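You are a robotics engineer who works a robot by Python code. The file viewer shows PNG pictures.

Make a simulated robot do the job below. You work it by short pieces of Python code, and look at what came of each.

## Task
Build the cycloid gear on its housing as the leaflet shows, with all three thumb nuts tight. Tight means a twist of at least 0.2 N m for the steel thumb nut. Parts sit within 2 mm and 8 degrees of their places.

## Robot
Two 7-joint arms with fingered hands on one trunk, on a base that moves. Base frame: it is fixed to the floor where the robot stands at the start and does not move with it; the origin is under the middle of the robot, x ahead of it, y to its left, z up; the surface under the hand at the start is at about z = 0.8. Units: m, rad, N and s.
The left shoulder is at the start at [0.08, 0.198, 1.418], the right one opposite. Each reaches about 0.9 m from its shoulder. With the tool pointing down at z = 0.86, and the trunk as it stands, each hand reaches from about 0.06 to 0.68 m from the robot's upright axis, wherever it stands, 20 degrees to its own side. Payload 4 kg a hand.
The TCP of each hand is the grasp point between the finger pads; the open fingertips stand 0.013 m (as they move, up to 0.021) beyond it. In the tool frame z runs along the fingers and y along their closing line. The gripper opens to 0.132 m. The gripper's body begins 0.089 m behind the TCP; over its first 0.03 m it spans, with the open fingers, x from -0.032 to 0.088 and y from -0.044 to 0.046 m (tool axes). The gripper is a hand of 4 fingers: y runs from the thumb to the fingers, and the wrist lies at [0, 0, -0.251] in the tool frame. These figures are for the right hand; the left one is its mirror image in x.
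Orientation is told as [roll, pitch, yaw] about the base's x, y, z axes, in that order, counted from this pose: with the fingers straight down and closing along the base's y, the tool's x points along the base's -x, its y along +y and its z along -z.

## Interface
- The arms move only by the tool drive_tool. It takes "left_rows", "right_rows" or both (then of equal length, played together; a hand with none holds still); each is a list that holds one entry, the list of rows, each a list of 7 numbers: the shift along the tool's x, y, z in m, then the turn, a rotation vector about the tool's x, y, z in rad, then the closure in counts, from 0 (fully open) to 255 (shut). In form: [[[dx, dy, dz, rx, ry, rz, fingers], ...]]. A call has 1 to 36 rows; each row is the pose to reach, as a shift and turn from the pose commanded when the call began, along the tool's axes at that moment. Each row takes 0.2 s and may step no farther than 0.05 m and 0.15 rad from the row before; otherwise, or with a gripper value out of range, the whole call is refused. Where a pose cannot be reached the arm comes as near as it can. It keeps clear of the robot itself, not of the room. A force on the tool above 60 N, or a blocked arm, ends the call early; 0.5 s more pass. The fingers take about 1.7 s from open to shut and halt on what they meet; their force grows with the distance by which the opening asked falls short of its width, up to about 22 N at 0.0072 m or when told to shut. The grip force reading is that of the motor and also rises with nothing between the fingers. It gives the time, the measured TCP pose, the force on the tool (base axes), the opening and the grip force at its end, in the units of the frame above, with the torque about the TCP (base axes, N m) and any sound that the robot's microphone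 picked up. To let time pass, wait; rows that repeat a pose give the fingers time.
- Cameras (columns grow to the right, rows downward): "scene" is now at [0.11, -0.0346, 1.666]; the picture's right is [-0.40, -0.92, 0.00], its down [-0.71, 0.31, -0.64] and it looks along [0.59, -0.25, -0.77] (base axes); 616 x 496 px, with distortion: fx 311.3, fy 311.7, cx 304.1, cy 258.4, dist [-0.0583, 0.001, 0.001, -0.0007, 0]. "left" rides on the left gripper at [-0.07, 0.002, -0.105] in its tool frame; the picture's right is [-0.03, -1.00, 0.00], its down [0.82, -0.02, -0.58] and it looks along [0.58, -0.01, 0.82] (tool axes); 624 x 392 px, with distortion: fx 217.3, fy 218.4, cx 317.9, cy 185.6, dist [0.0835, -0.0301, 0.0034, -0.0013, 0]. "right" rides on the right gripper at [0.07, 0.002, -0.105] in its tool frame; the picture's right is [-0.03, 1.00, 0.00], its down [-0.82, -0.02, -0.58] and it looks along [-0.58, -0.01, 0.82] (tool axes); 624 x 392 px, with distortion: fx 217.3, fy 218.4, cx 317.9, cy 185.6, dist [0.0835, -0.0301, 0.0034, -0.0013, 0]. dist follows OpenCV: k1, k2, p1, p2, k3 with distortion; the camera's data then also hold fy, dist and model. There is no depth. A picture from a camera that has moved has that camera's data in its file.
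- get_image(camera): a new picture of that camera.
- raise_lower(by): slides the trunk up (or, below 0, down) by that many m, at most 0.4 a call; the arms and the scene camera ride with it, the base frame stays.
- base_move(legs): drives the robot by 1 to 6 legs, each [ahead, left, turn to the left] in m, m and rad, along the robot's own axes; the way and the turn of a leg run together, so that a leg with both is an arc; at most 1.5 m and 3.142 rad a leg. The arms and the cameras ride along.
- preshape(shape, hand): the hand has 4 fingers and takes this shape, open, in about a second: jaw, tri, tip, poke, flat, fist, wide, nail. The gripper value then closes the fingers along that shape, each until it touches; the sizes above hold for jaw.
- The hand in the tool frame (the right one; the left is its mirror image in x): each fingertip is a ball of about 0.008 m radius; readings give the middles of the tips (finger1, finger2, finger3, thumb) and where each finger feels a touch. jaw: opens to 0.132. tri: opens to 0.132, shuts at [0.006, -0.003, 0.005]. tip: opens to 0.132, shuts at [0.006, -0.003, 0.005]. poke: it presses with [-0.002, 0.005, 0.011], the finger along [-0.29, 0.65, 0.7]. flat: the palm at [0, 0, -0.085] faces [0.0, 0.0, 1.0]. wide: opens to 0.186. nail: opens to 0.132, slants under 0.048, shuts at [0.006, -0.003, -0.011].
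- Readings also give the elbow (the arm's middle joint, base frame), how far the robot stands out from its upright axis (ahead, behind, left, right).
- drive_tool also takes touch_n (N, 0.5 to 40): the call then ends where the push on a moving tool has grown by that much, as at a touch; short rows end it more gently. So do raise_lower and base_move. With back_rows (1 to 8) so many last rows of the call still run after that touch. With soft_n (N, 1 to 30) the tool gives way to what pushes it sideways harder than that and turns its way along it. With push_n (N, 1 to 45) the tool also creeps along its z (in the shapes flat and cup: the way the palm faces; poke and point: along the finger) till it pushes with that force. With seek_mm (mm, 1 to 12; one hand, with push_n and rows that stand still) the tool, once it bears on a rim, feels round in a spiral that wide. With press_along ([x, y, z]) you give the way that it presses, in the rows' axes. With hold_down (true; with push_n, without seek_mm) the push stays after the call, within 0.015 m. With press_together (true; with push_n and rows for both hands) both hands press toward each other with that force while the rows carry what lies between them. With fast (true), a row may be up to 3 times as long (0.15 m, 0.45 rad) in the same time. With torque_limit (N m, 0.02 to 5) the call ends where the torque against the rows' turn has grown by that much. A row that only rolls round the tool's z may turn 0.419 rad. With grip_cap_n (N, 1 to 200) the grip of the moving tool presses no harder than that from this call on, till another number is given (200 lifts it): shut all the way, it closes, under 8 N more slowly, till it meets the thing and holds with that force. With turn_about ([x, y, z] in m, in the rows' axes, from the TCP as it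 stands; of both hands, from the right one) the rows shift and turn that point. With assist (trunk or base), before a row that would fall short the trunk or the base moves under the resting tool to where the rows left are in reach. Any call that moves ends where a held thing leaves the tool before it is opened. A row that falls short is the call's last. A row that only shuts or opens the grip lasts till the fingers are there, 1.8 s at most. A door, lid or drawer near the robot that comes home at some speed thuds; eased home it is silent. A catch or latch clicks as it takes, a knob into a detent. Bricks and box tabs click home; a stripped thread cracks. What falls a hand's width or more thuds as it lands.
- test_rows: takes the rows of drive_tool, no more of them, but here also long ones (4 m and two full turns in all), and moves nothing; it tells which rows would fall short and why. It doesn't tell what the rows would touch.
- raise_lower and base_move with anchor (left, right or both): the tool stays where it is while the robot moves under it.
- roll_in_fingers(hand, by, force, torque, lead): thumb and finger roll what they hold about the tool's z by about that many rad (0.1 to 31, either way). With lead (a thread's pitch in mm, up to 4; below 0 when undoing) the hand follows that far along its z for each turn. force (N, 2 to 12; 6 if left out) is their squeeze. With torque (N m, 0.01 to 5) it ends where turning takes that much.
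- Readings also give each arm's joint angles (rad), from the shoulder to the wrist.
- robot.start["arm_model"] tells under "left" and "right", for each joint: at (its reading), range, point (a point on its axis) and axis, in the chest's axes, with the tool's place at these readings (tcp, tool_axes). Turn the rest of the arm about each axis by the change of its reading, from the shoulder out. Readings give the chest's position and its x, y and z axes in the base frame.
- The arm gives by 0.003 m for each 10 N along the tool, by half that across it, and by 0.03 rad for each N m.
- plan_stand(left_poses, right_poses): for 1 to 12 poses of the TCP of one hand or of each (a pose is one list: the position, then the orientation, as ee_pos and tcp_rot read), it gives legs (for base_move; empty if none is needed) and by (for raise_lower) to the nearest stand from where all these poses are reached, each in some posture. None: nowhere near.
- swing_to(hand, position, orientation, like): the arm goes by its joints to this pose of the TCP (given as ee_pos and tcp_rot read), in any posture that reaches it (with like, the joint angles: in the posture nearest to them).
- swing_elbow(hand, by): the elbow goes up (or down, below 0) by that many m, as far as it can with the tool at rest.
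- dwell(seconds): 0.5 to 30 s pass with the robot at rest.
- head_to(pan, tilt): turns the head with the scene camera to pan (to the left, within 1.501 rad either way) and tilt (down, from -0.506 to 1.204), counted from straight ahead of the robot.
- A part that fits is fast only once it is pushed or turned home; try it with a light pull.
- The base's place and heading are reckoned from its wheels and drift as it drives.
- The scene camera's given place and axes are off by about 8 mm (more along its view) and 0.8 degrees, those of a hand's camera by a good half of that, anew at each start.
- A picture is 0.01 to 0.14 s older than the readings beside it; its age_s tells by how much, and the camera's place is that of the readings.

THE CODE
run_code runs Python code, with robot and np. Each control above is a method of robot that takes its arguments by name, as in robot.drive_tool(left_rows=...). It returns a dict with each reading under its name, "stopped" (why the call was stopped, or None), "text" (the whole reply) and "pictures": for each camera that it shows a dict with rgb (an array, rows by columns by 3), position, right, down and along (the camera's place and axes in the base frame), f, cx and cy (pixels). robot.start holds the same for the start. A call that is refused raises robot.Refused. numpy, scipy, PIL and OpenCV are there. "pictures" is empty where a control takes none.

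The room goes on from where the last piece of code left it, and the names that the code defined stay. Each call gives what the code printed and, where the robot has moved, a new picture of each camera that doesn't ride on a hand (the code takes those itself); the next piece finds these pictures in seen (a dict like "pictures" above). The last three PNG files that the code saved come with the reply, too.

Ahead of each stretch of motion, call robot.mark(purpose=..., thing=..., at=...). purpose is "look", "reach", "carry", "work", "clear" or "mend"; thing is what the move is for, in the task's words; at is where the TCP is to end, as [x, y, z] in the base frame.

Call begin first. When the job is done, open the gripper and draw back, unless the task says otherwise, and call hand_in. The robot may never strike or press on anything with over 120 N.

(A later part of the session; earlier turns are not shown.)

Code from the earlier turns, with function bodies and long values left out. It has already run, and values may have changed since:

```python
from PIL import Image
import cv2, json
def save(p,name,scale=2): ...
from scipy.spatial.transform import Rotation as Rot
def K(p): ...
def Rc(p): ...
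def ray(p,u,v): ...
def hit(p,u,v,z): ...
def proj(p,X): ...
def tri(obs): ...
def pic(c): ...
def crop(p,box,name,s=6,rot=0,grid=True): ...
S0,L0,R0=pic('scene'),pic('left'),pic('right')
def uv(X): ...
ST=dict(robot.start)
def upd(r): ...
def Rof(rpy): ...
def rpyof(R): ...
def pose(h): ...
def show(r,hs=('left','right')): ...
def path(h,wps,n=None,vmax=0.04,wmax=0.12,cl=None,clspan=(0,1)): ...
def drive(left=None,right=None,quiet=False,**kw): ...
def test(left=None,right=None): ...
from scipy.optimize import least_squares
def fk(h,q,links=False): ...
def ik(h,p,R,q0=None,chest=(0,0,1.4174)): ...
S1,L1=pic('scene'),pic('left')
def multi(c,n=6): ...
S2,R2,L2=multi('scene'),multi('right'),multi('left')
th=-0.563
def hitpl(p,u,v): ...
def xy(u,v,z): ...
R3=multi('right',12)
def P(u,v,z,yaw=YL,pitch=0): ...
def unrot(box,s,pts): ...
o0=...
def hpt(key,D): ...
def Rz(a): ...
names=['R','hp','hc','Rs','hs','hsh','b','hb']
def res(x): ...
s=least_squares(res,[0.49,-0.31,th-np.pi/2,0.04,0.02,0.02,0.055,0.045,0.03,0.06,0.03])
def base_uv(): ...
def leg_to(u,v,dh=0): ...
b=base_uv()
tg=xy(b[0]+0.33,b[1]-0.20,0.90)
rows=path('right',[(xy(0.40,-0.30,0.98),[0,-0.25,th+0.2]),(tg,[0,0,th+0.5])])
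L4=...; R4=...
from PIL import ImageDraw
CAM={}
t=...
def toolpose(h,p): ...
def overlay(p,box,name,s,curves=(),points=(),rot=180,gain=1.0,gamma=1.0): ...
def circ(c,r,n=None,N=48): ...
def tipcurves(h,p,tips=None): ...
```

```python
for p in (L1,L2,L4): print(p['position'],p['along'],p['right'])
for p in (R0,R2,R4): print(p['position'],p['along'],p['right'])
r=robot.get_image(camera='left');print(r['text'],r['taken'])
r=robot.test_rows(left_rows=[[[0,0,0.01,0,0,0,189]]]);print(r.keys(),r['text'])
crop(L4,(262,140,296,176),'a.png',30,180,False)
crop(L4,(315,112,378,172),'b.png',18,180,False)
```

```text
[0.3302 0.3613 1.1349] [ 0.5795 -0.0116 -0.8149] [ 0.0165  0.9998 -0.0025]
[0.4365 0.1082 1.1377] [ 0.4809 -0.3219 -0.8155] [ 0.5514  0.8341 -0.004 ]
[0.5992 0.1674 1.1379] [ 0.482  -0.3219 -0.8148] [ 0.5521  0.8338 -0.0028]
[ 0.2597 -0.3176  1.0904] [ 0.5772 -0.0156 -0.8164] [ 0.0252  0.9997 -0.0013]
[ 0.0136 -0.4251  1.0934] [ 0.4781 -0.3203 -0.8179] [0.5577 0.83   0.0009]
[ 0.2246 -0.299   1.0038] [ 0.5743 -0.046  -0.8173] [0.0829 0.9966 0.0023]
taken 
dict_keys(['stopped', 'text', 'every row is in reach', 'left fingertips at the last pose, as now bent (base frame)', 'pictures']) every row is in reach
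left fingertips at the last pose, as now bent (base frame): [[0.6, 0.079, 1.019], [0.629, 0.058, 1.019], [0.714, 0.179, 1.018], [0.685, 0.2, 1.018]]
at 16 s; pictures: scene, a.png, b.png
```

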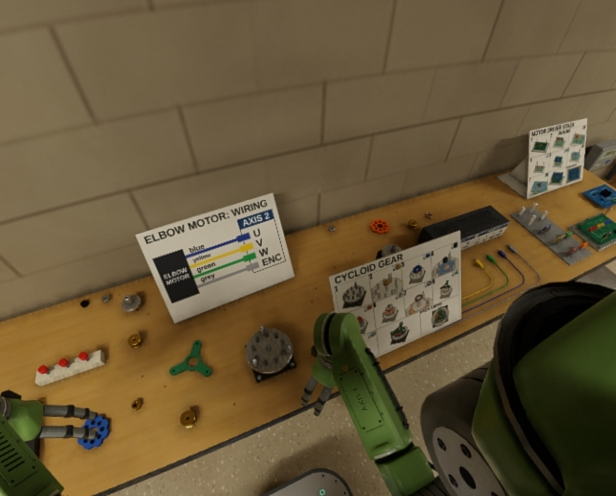

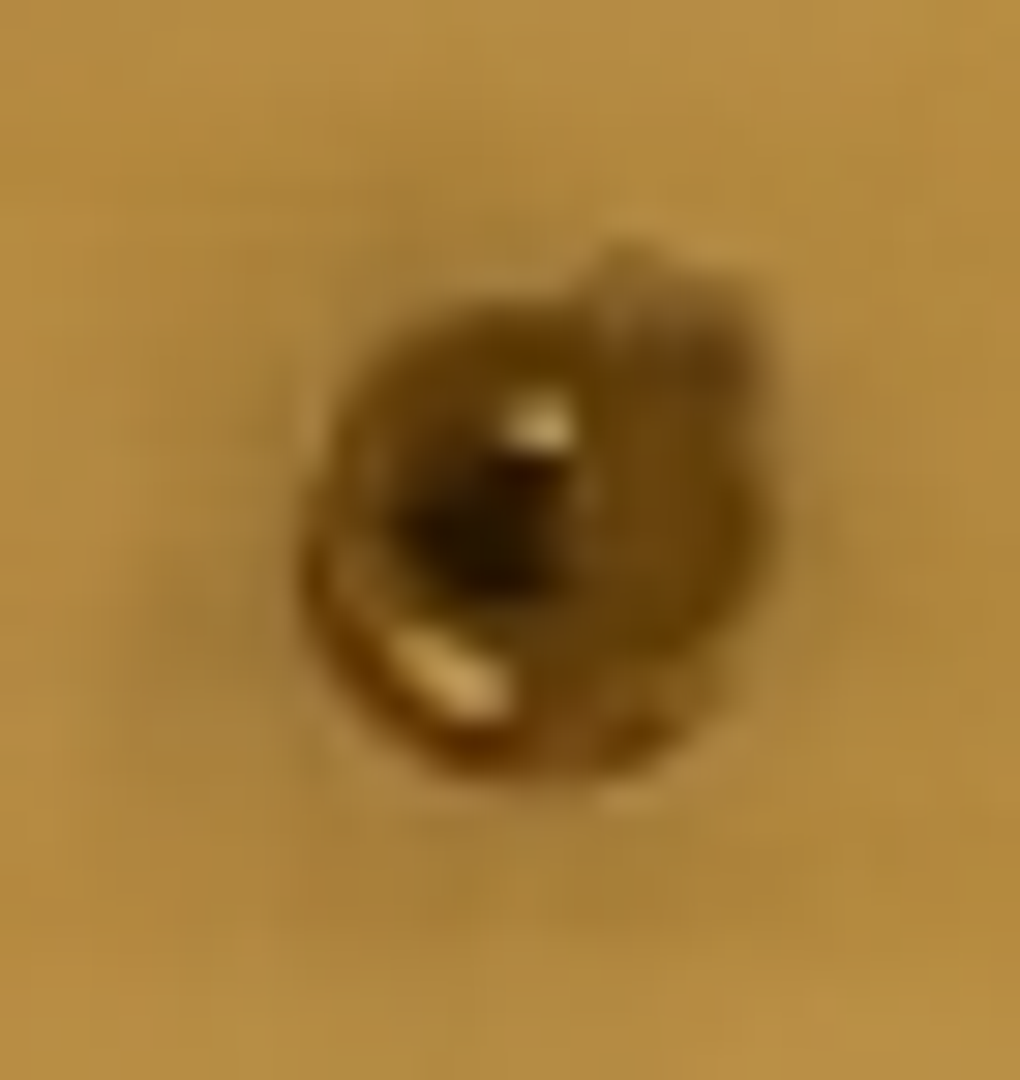

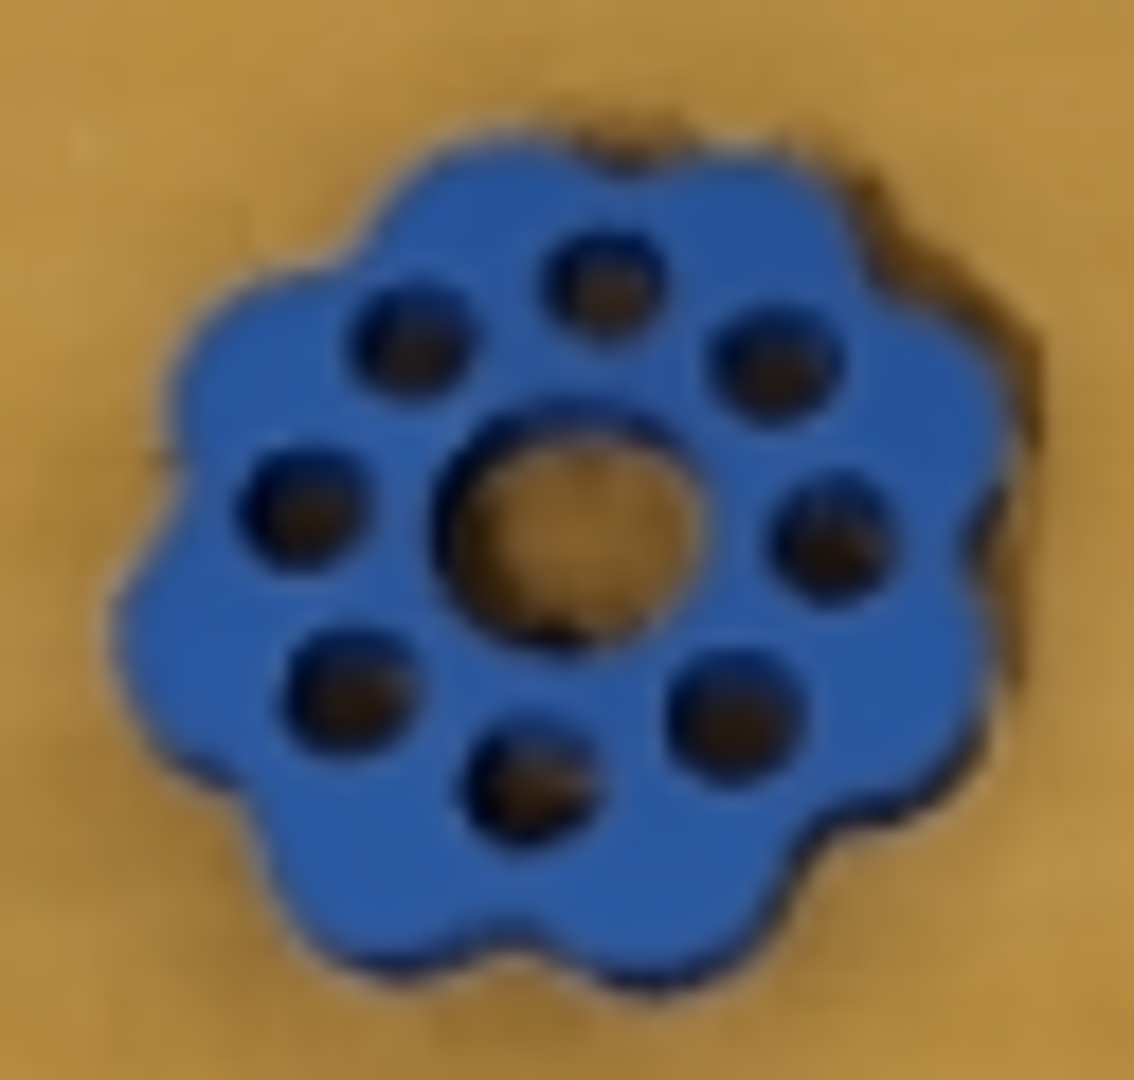

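```python
CAM['left']=(np.array([-0.07,0.002,-0.105]),CAM['left'][1]);CAM['right']=(np.array([0.07,0.002,-0.105]),CAM['right'][1])
for h in CAM:
    U,_,Vt=np.linalg.svd(CAM[h][1]);CAM[h]=(CAM[h][0],U@Vt)
CAL={'left':np.array([0,0.009,0.003,0,0,0.]),'right':np.array([0,0.003,0.002,0,0,0.])}
def cam_at(h,p,t,R,cal=None):
    cal=CAL[h] if cal is None else cal
    q=dict(p);M=R@Rot.from_rotvec(cal[3:]).as_matrix()@CAM[h][1]
    q['position']=t+R@(CAM[h][0]+cal[:3]);q['right'],q['down'],q['along']=M.T;q['t']=t;q['R']=R;q['raw']=p.get('raw',p);return q
def fix(h,p,cal=None):
    p=p.get('raw',p);t,R=toolpose(h,p);return cam_at(h,p,t,R,cal)
def setpose(h,t,R): ST[h+'_ee_pos']=list(t);ST[h+'_tcp_rot']=list(rpyof(R))
LOG=[]
def go(h,rows,**kw):
    """drive one hand; keep the commanded pose by dead reckoning when nothing stopped the call"""
    p0,R0=pose(h);o='right' if h=='left' else 'left';po,Ro=pose(o)
    r=drive(**{h:rows},**kw)
    setpose(o,po,Ro)
    if r['stopped'] is None and not any(k in kw for k in('push_n','soft_n','seek_mm','turn_about')):
        t=p0+R0@np.array(rows[-1][:3]);R=R0@Rot.from_rotvec(rows[-1][3:6]).as_matrix()
        e=np.array(r[h+'_ee_pos'])-t;print('  cmd',t,rpyof(R),'reading-cmd mm',(e*1000).round(1))
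        if np.linalg.norm(e)<0.004: setpose(h,t,R)
    return r
def look(h,n=4):
    p=multi(h,n);q=fix(h,p);t,R=pose(h);q['cmd']=(t,R);q['tips']=ST[h+'_fingertips']
    print('  cam-tool',q['t'],rpyof(q['R']),'minus cmd mm',((q['t']-t)*1000).round(1));return q
def cnt(w): return float(255*(1-w/0.132))
L4f=fix('left',L4)
setpose('left',(L4f['t']*2+ST['left_ee_pos'])/3,Rof([0.003,0.002,2.533]))
E=hit(L4f,277.3,158.8,0.809);print(E,uv(E))
YL=-0.585+np.pi
tg=E+[0,0,0.045]
rows=path('left',[(tg+[0,0,0.06]+0.25*(pose('left')[0]-tg)*[1,1,0],[0,0,YL]),(tg,[0,0,YL])],vmax=0.03,cl=cnt(0.034))
print(len(rows))
robot.mark(purpose='reach',thing='brass eccentric',at=list(E))
r=go('left',rows);print(r['left_fingertips'])
L5=look('left')
overlay(L5,(0,0,624,392),'a.png',2,tipcurves('left',L5['raw']),[E],gamma=0.8)
```

```text
[0.703  0.0046 0.809 ] [0.5921 0.3791 0.809 ]
8
t 18.4 stopped: None base [0.1258, 0.0396, -0.571]
  left [0.7018, 0.0062, 0.8539] [-0.001, -0.002, 2.554] F [-0.3, -0.3, 0.2] T [-0.03, 0.01, -0.01] w 0.0324 g 0.0 q [0.194, 0.035, 0.525, 1.014, 2.525, 1.913, 0.738]
  | left joints allow a turn about the tool's z of: [3.84, -2.269]
  cmd [0.703  0.0046 0.854 ] [0.     0.     2.5566] reading-cmd mm [-1.2  1.6 -0.1]
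[[-0.0177, 0.0245, -0.0109], [0.0182, 0.0252, -0.0109], [0.0181, -0.0248, -0.0108], [-0.0174, -0.0259, -0.0115]]
  cam-tool [0.7029 0.0056 0.8542] [0.0009 0.0024 2.5523] minus cmd mm [-0.2  1.1  0.2]
at 18 s; pictures: scene, a.png
```

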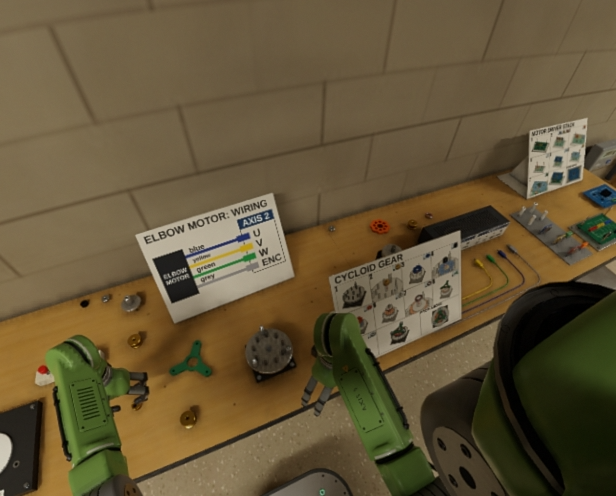

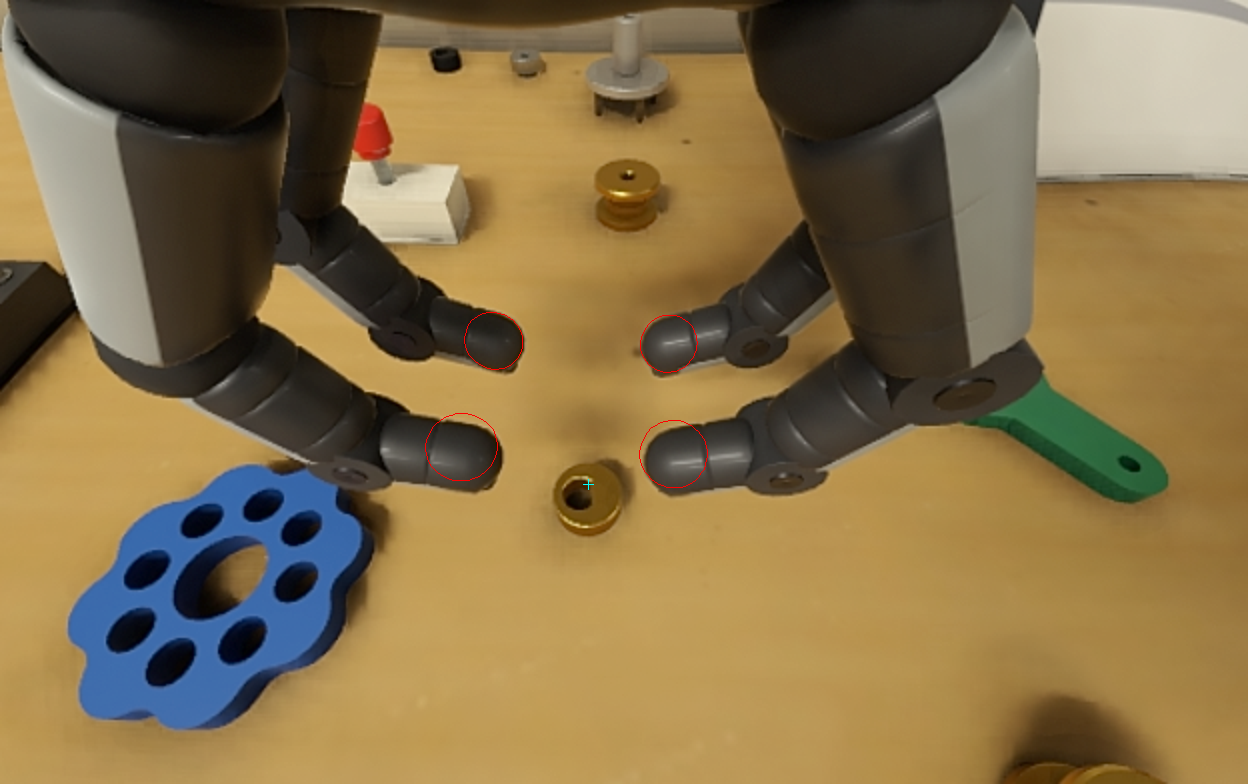

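```python
crop(L5,(250,115,420,250),'a.png',9,180,False)
crop(L5,(305,118,355,168),'b.png',24,180,False)
crop(L5,(430,20,600,170),'c.png',8,180,False)
```

```text
at 18 s; pictures: a.png, b.png, c.png
```

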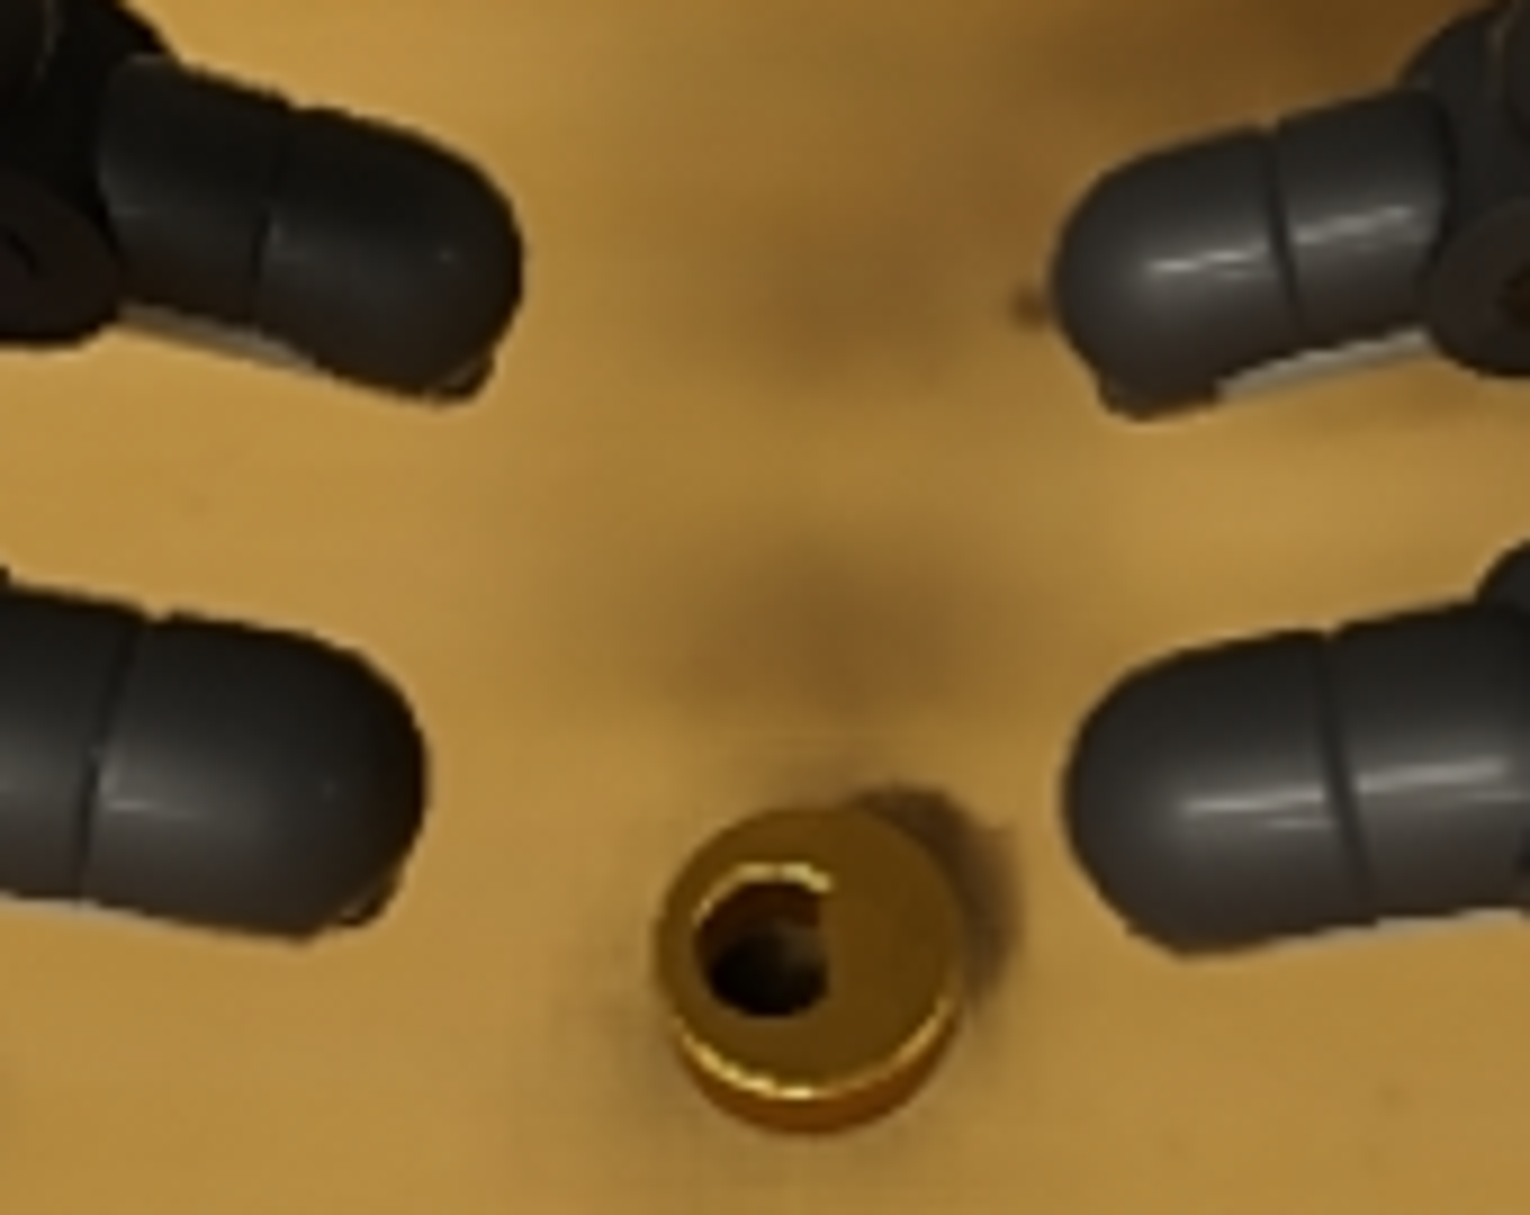

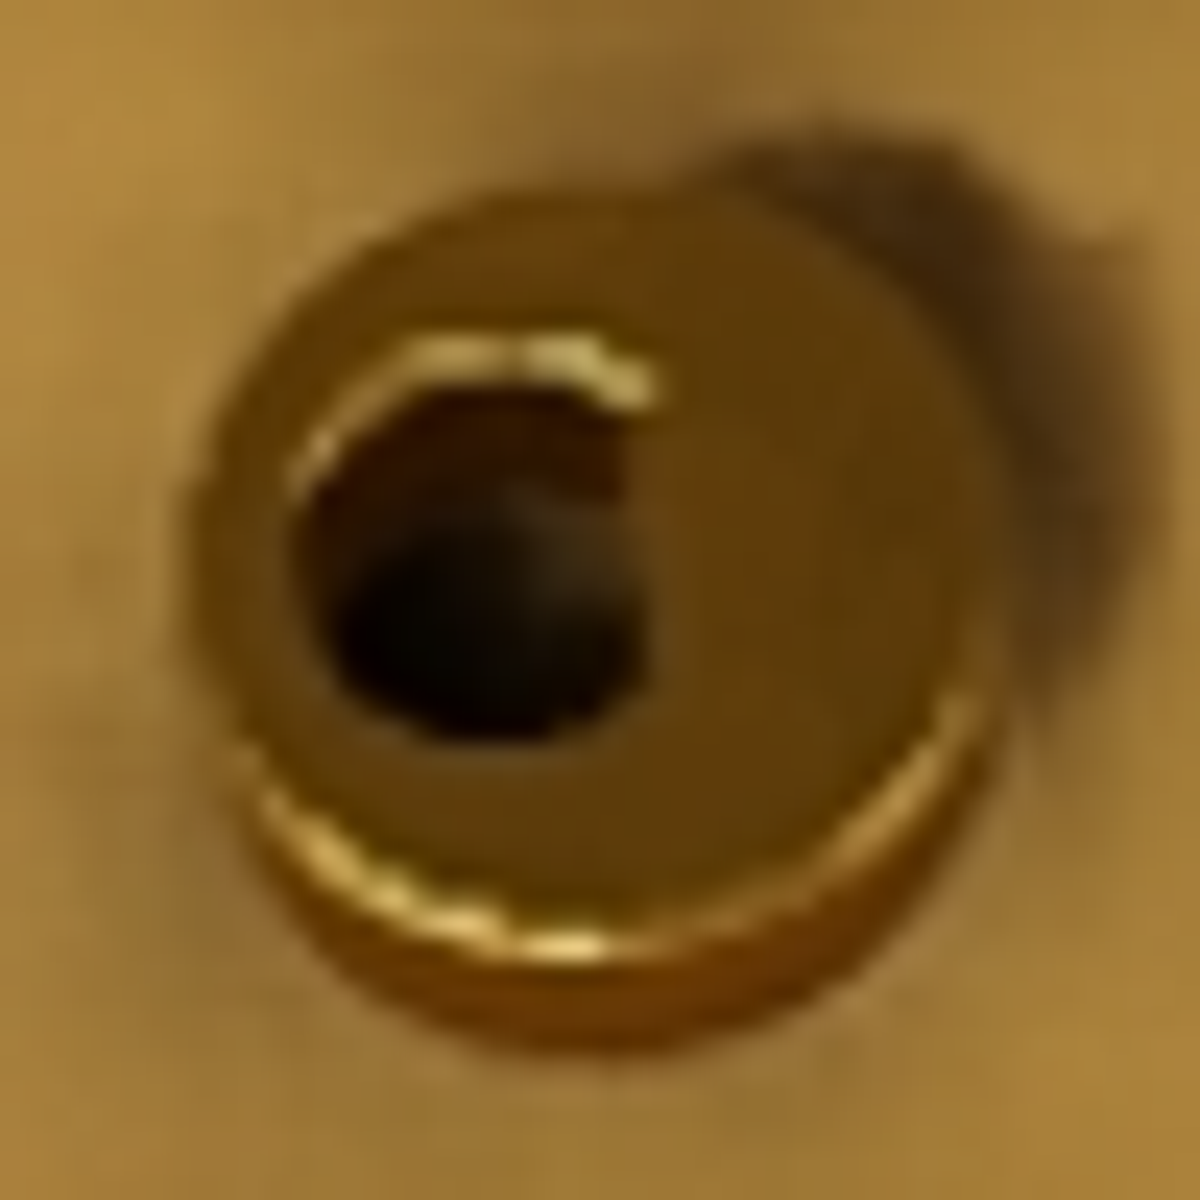

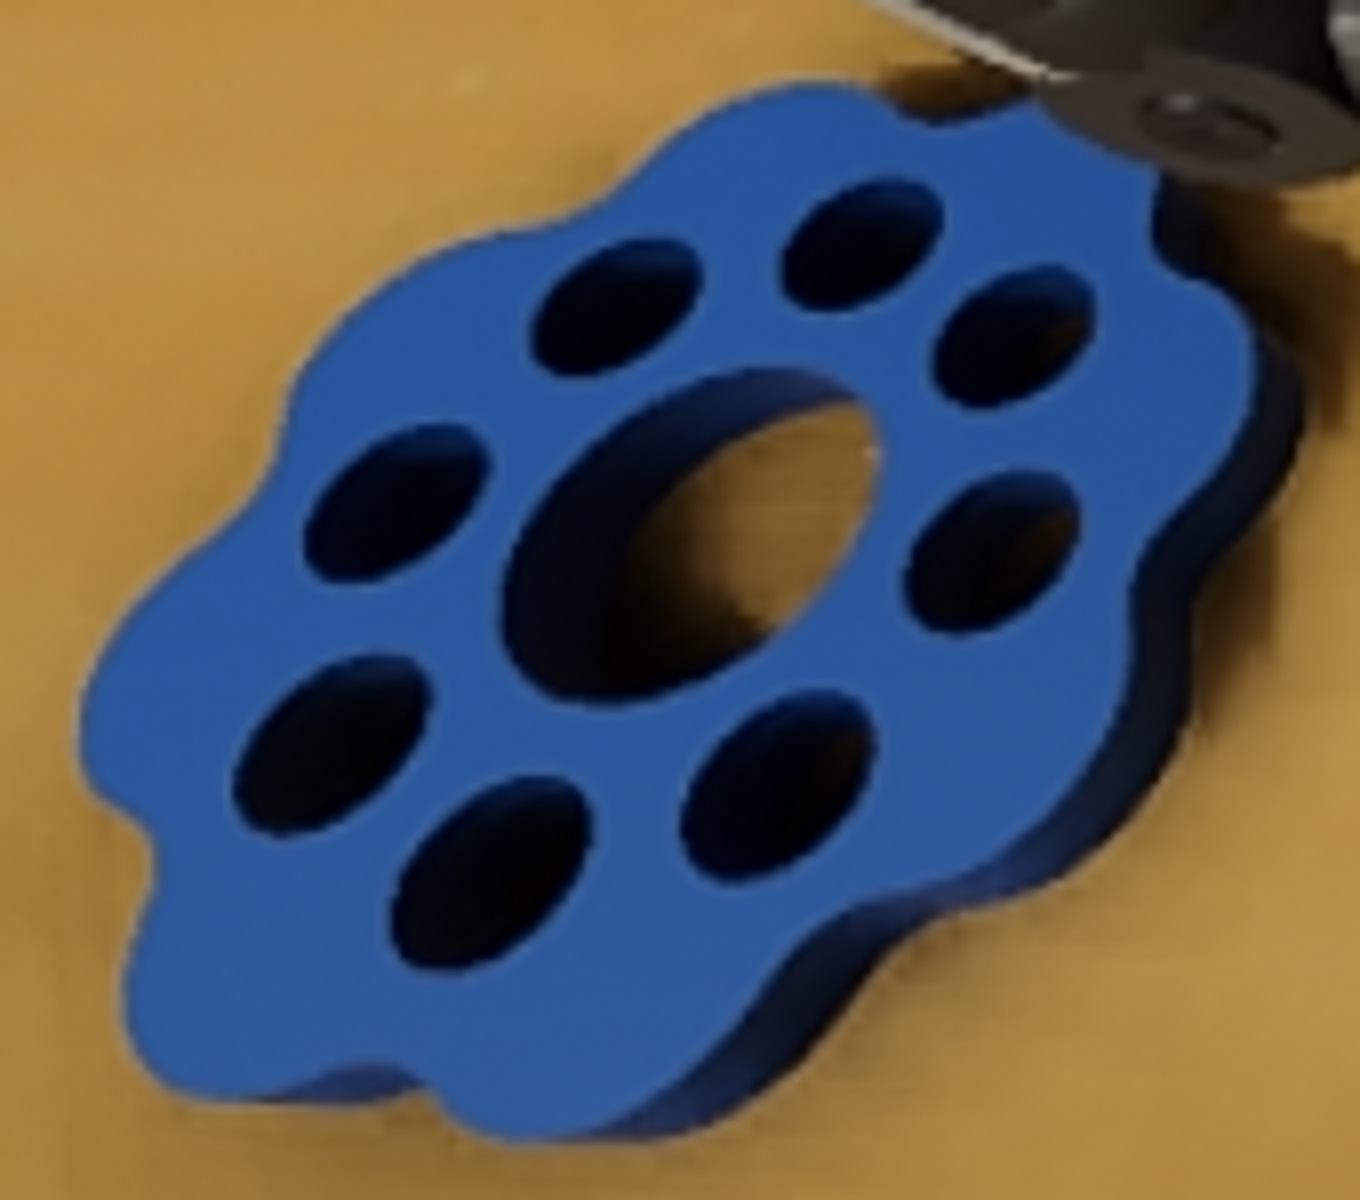

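```python
from scipy.ndimage import map_coordinates, gaussian_filter
def chan(p,kind):
    a=p['rgb'].astype(float)
    if kind=='B': return a[...,2]
    if kind=='R': return a[...,0]
    if kind=='G': return a[...,1]
    if kind=='Y': return a.mean(2)
    if kind=='RG': return a[...,0]-a[...,1]
    if kind=='GR': return a[...,1]-a[...,0]
    if kind=='RB': return a[...,0]-a[...,2]
def edges(p,curve,img,sign,w=2.5,thr=6,closed=True):
    """curve: Nx3 (ccw seen from above). sign=+1: brighter inside. returns idx, points, normals"""
    q=proj(p,curve);t=(np.roll(q,-1,0)-np.roll(q,1,0)) if closed else np.gradient(q,axis=0)
    n=np.c_[t[:,1],-t[:,0]];n/=np.linalg.norm(n,axis=1)[:,None]+1e-12
    if np.sum((q-q.mean(0))*n)<0: n=-n
    s=np.arange(-w-1,w+1.01,0.125);P=q[:,None]+s[None,:,None]*n[:,None]
    v=map_coordinates(img,[P[...,1],P[...,0]],order=3,mode='nearest')
    g=-(v[:,8:]-v[:,:-8]);g=np.abs(g) if sign==0 else g*sign;s2=s[4:-4]
    k=g.argmax(1);gm=g.max(1)
    ok=(gm>thr)&(k>2)&(k<len(s2)-3)&(q[:,0]>2)&(q[:,0]<img.shape[1]-3)&(q[:,1]>2)&(q[:,1]<img.shape[0]-3)
    i=np.where(ok)[0];return i,q[i]+s2[k[i]][:,None]*n[i],n[i]
def ring(r,N=40,c=(0,0),z=0,a0=0,a1=2*np.pi):
    a=np.linspace(a0,a1,N,endpoint=False);return np.c_[c[0]+r*np.cos(a),c[1]+r*np.sin(a),np.full(N,z)]
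def cyc(R,e,rr,N=160):
    t=np.linspace(0,2*np.pi,N,endpoint=False)   # valley on +x
    x=R*np.cos(t)-e*np.cos(9*t);y=R*np.sin(t)-e*np.sin(9*t)
    dx=-R*np.sin(t)+9*e*np.sin(9*t);dy=R*np.cos(t)-9*e*np.cos(9*t);L=np.hypot(dx,dy)
    return np.c_[x-rr*dy/L,y+rr*dx/L,np.zeros(N)]
def disc_curves(d,hole0=0):
    R,e,rr,Rh,rh,rb=d
    return [(cyc(R,e,rr),1),(ring(rb,40),-1)]+[(ring(rh,20,(Rh*np.cos(hole0+k*np.pi/4),Rh*np.sin(hole0+k*np.pi/4))),-1) for k in range(8)]
def place(c,x,R=None): return c@(Rz(x[3]) if R is None else R).T+x[:3]
def pcam(h,p,cal,d=np.zeros(6)):
    raw=p.get('raw',p);t,R=toolpose(h,raw);return cam_at(h,raw,t+d[:3],Rot.from_rotvec(d[3:]).as_matrix()@R,cal)
tipobs=unrot((250,115,420,250),9,{(0.018,-0.025,-0.011):(398,268),(0.018,0.025,-0.011):(1177,283),(-0.018,-0.025,-0.011):(278,777),(-0.018,0.025,-0.011):(1212,797)})
c0=hit(L5,600-695/8-.5,170-535/8-.5,0.809);h0=hit(L5,600-993/8-.5,170-552/8-.5,0.809);a0=np.arctan2(*(h0-c0)[1::-1]);print(c0,a0,np.linalg.norm(h0-c0))
x=np.r_[CAL['left'],c0,a0,0.042,0.0025,0.0035,0.021,0.0055,0.0113,np.zeros(12)]
pics=[L4,L5]
for it,w in enumerate([6,4,2.5,1.5]):
    ob=[]
    for j,p in enumerate(pics):
        q=pcam('left',p,x[:6],x[16+6*j:22+6*j]);img=chan(p,'B')
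        ob.append([edges(q,place(c,x[6:10]),img,sg,w=w if j else min(w,4),thr=15) for c,sg in disc_curves(x[10:16])])
    def res(x):
        out=[];cs=disc_curves(x[10:16])
        for j,p in enumerate(pics):
            q=pcam('left',p,x[:6],x[16+6*j:22+6*j])
            for (c,sg),(i,pt,n) in zip(cs,ob[j]):
                if len(i): out.append(np.sum((proj(q,place(c[i],x[6:10]))-pt)*n,1)/0.4)
        q=pcam('left',L5,x[:6])
        for k,v in tipobs.items(): out.append((proj(q,q['t']+q['R']@np.array(k))[0]-v)/0.8)
        out+= [x[:3]/0.008,x[3:6]/0.008,x[16:].reshape(2,6).ravel()/np.tile([.0005]*3+[.002]*3,2)]
        return np.concatenate(out)
    s=least_squares(res,x,loss='soft_l1',x_scale=0.001);x=s.x
    print(it,x[:6],x[6:10],x[10:16],np.median(np.abs(s.fun)))
print(x[16:]*1000, s.fun[-26:-18])
q=pcam('left',L5,x[:6],x[22:28])
overlay(q,(430,20,600,170),'a.png',8,[place(c,x[6:10]) for c,_ in disc_curves(x[10:16])])
```

```text
[0.7376 0.1178 0.809 ] -2.2042101562736 0.023330389003110786
0 [ 0.0017  0.0073  0.0013 -0.0104 -0.0096 -0.0007] [ 0.7376  0.1165  0.8107 -2.2199] [0.0422 0.0027 0.0045 0.0234 0.0057 0.0125] 0.7623051604276543
1 [ 0.0015  0.0074  0.0015 -0.0099 -0.0074 -0.0005] [ 0.7381  0.1163  0.8105 -2.2216] [0.0421 0.0028 0.0043 0.0235 0.0061 0.0125] 0.5075060691283958
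2 [ 0.0015  0.0074  0.0016 -0.0095 -0.0064  0.0003] [ 0.7383  0.1162  0.8105 -2.222 ] [0.0422 0.0028 0.0044 0.0235 0.0061 0.0125] 0.5533249651279272
3 [ 0.0015  0.0073  0.0016 -0.0097 -0.0066  0.0003] [ 0.7382  0.1162  0.8106 -2.2221] [0.0423 0.0028 0.0045 0.0235 0.0061 0.0125] 0.45238775896244476
[-0.102   0.7952 -0.4238  1.2189  0.8366 -0.1317  0.102  -0.7952  0.4238 -1.8616 -0.4716  0.2395] [ 0.4524 -0.4875 -0.3518 -1.3229  0.2151  0.9835 -0.3187  0.3666]
at 18 s; pictures: a.png
```

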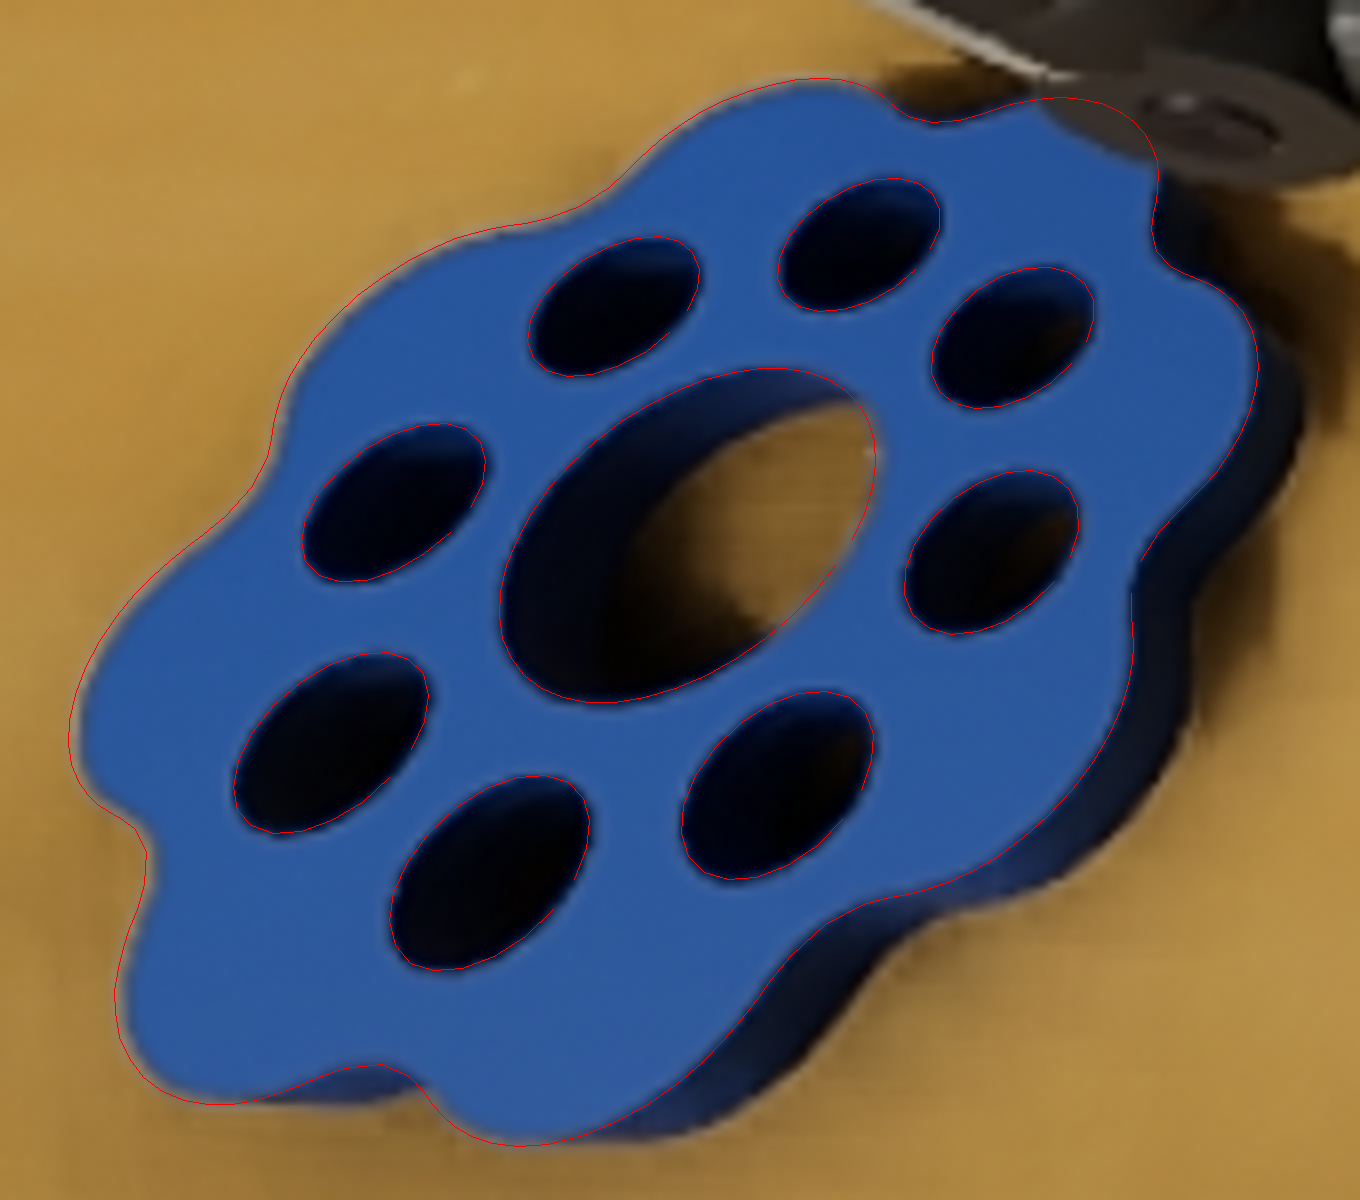

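```python
def ca_scale(p,ch):
    a=p['rgb'].astype(float);H,W=a.shape[:2];yy,xx=np.mgrid[10:H-10,10:W-10]
    def gm(b): return np.hypot(*np.gradient(gaussian_filter(b,0.7)))
    g=gm(a[...,1])[yy,xx];b=gm(a[...,ch]);best=[]
    for k in np.arange(-0.006,0.0061,0.0005):
        w=map_coordinates(b,[(H-1)/2+(yy-(H-1)/2)*(1+k),(W-1)/2+(xx-(W-1)/2)*(1+k)],order=3)
        best.append((np.corrcoef(g.ravel(),w.ravel())[0,1],k))
    return round(max(best)[1],4)
print([ca_scale(p,c) for p in (L4,L2) for c in (0,2)],[ca_scale(p,c) for p in (R3,R4) for c in (0,2)])
CAL['left']=x[:6].copy();DISC=x[10:16].copy();BLUE=x[6:10].copy()
def ortho(p,c,half,name=None,yaw=None,ppm=25,curves=(),gamma=0.8,gain=1.0,grid=5,ret=False):
    """top view of the plane z=c[2]; picture right = direction yaw"""
    yaw=HY if yaw is None else yaw
    n=int(2*half*1000*ppm);g=(np.arange(n)+.5)/ppm/1000-half
    A=Rz(yaw);m=max(2,n//8);gg=np.linspace(g[0],g[-1],m);X,Y=np.meshgrid(gg,-gg)
    q=proj(p,np.c_[X.ravel(),Y.ravel(),0*X.ravel()]@A.T+c).reshape(m,m,2)
    ii=np.linspace(0,m-1,n);I,J=np.meshgrid(ii,ii,indexing='ij')
    U=map_coordinates(q[...,0],[I,J],order=1).astype(np.float32);V=map_coordinates(q[...,1],[I,J],order=1).astype(np.float32)
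    a=cv2.remap(p['rgb'].astype(np.float32),U,V,cv2.INTER_LANCZOS4)
    im=Image.fromarray(np.clip(255*(np.clip(a,0,255)*gain/255)**gamma,0,255).astype(np.uint8));d=ImageDraw.Draw(im)
    T=lambda x,y:((x+half)*1000*ppm,(half-y)*1000*ppm)
    if grid:
        k=int(half*1000/grid)
        for i in range(-k,k+1):
            for j in range(-k,k+1):
                x_,y_=T(i*grid/1000,j*grid/1000);r_=5 if i==j==0 else 2;d.line([x_-r_,y_,x_+r_,y_],fill=(0,255,255));d.line([x_,y_-r_,x_,y_+r_],fill=(0,255,255))
    for cv in curves:
        col=(255,0,0)
        if isinstance(cv,tuple): cv,col=cv
        o=p['position'];cv=np.array(cv);cv=o+(cv-o)*((c[2]-o[2])/(cv[:,2]-o[2]))[:,None];l=(cv-c)@A
        d.line([T(x_,y_) for x_,y_,_ in l],fill=col)
    if name: im.save(name)
    if ret: return im
HY=-0.585-np.pi/2
L5f=pcam('left',L5,CAL['left'],x[22:28])
E=hit(L5f,355-597/24-.5,168-575/24-.5,0.8106);print(E)
cl=lambda c:np.r_[c,c[:1]]
ortho(L5f,E,0.02,'a.png',curves=[cl(ring(0.012))+E,cl(ring(0.012))+E-[0,0,0.009],cl(ring(0.005,c=(0,0)))+E+Rz(HY)@[-0.003,0,0]])
ortho(L5f,BLUE[:3],0.05,'b.png',ppm=11,curves=[cl(place(cyc(*DISC[:3]),BLUE))-[0,0,0.009],cl(ring(0.0122))+BLUE[:3]-[0,0,0.009]],gamma=0.6)
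```

```text
[np.float64(0.0), np.float64(0.0), np.float64(0.0), np.float64(0.0)] [np.float64(0.0), np.float64(0.0), np.float64(0.0), np.float64(0.0)]
[0.6998 0.006  0.8106]
at 18 s; pictures: a.png, b.png
```

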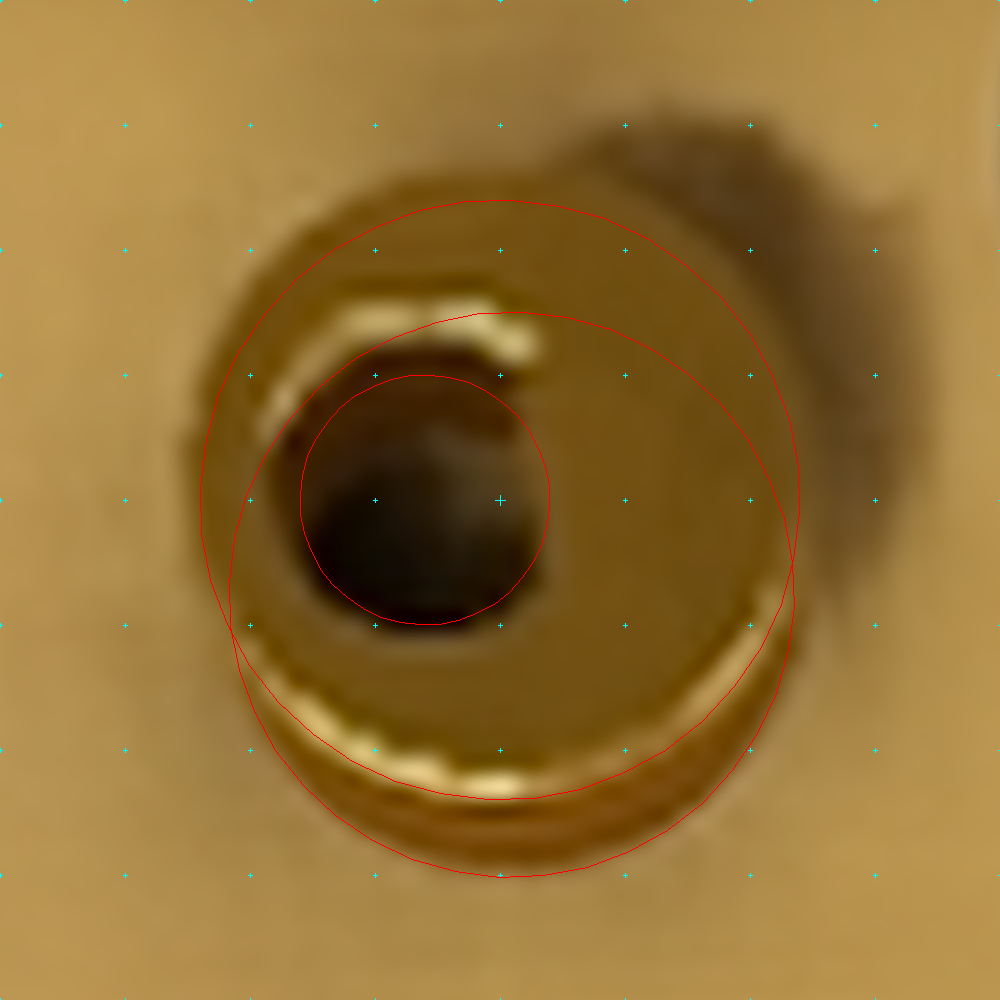

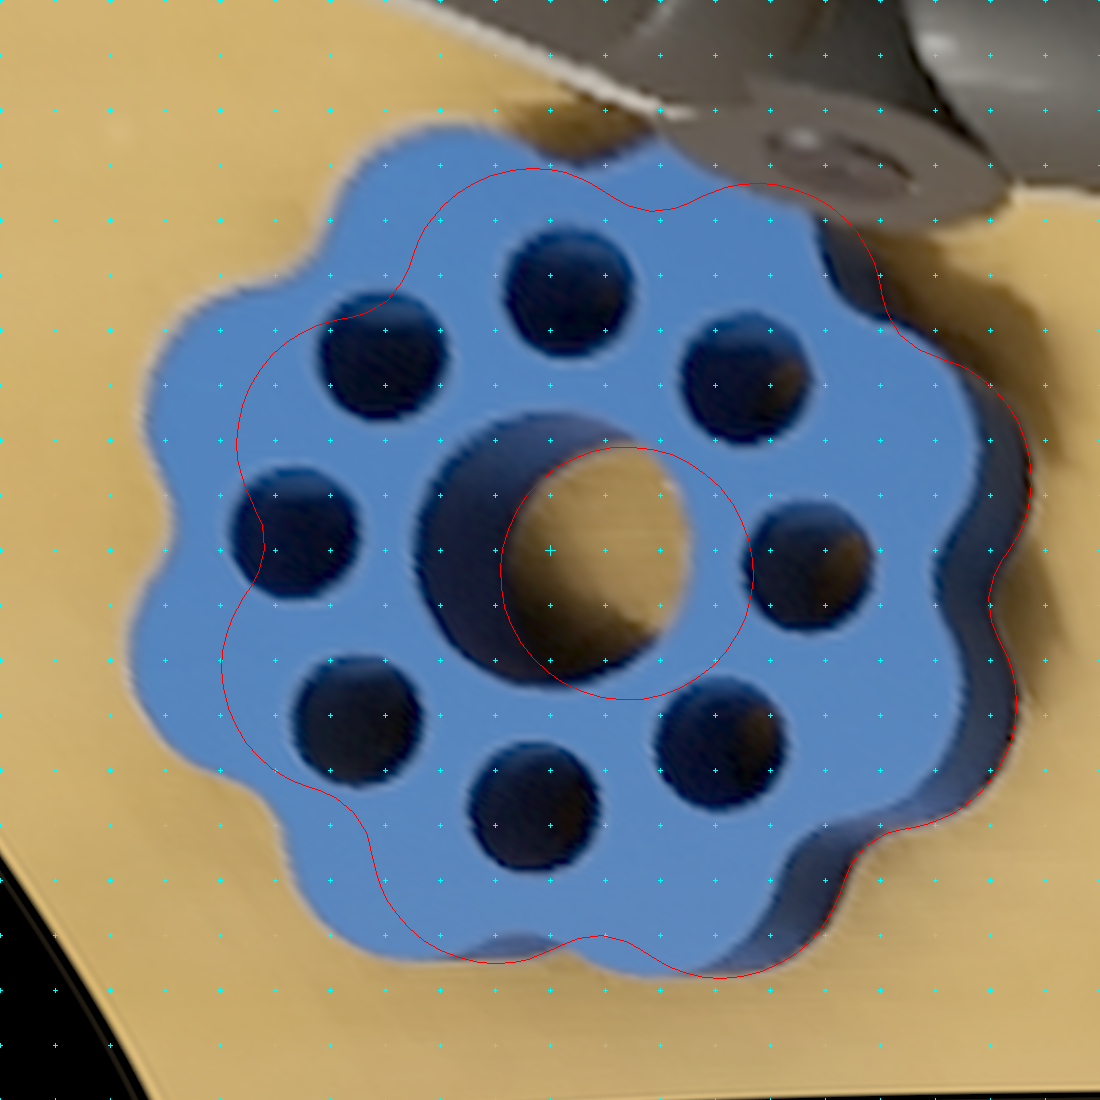

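```python
R4f=fix('right',R4)
o4=unrot((270,205,400,355),9,{('pt',0):(873,533),('pt',1):(900,408),('pt',2):(785,310),('pb',2):(780,475),('pt',3):(588,280),('pt',4):(392,314),('pb',4):(410,477),('pt',5):(269,413),('pt',6):(277,530),('pb',6):(311,697),('pt',7):(456,618),('pb',7):(472,781),('pt',8):(697,620),('pb',8):(700,781),('ct',0):(581,416),('cb',0):(590,602),('st',0):(789,82),('ss',0):(787,218),('st',1):(96,260),('ss',1):(133,395),('st',2):(823,468),('ss',2):(823,618),('bc',2):(72,972),('bc',3):(768,1250),('bc',0):(1108,790)})
def res(x):
    D=dict(zip(names,[0.042,*x[4:]]))
    return np.concatenate([proj(R4f,x[:3]+Rz(x[3])@hpt(k,D))[0]-np.array(v) for k,v in o4.items()])
s=least_squares(res,[0.49,-0.31,0.85,HY,0.02,0.02,0.055,0.045,0.03,0.06,0.03])
HR=s.x[:4].copy();HD=dict(zip(names,[0.042,*s.x[4:]]))
print(HR,HR[3]+np.pi/2,{k:round(v,4) for k,v in HD.items()},np.std(s.fun))
overlay(R4f,(310,265,360,330),'a.png',20,[cl(ring(0.005,z=z))+HR[:3] for z in (0,0.009,0.018)]+[cl(ring(0.003,z=0.024))+HR[:3]],gamma=0.7)
# finger outline in the tool frame (near pair, x=-0.018)
def intool(p,u,v,x0):
    d=p['R'].T@ray(p,u,v);o=p['R'].T@(p['position']-p['t']);return o+d*(x0-o[0])/d[0]
for n,(u,v) in dict(j3R=(787,480),j2R=(965,395),j3L=(350,475)).items(): print('nail',n,intool(L5f,624-u/2-.5,392-v/2-.5,-0.027))
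L4f=fix('left',L4)
for n,(u,v) in dict(j3R=(910,487),j2R=(955,398),j3L=(228,472)).items(): print('open',n,intool(L4f,624-u/2-.5,392-v/2-.5,-0.027))
```

```text
[ 0.4864 -0.2978  0.8497 -2.1559] -0.5850635736682905 {'R': 0.042, 'hp': np.float64(0.021), 'hc': np.float64(0.024), 'Rs': np.float64(0.0558), 'hs': np.float64(0.0416), 'hsh': np.float64(0.0261), 'b': np.float64(0.0586), 'hb': np.float64(0.0437)} 0.34054979858493034
nail j3R [-0.027   0.0456 -0.0205]
nail j2R [-0.027   0.0613 -0.0501]
nail j3L [-0.027  -0.0464 -0.0175]
open j3R [-0.027   0.0707 -0.0192]
open j2R [-0.027   0.0604 -0.0494]
open j3L [-0.027  -0.071  -0.0177]
at 18 s; pictures: a.png
```

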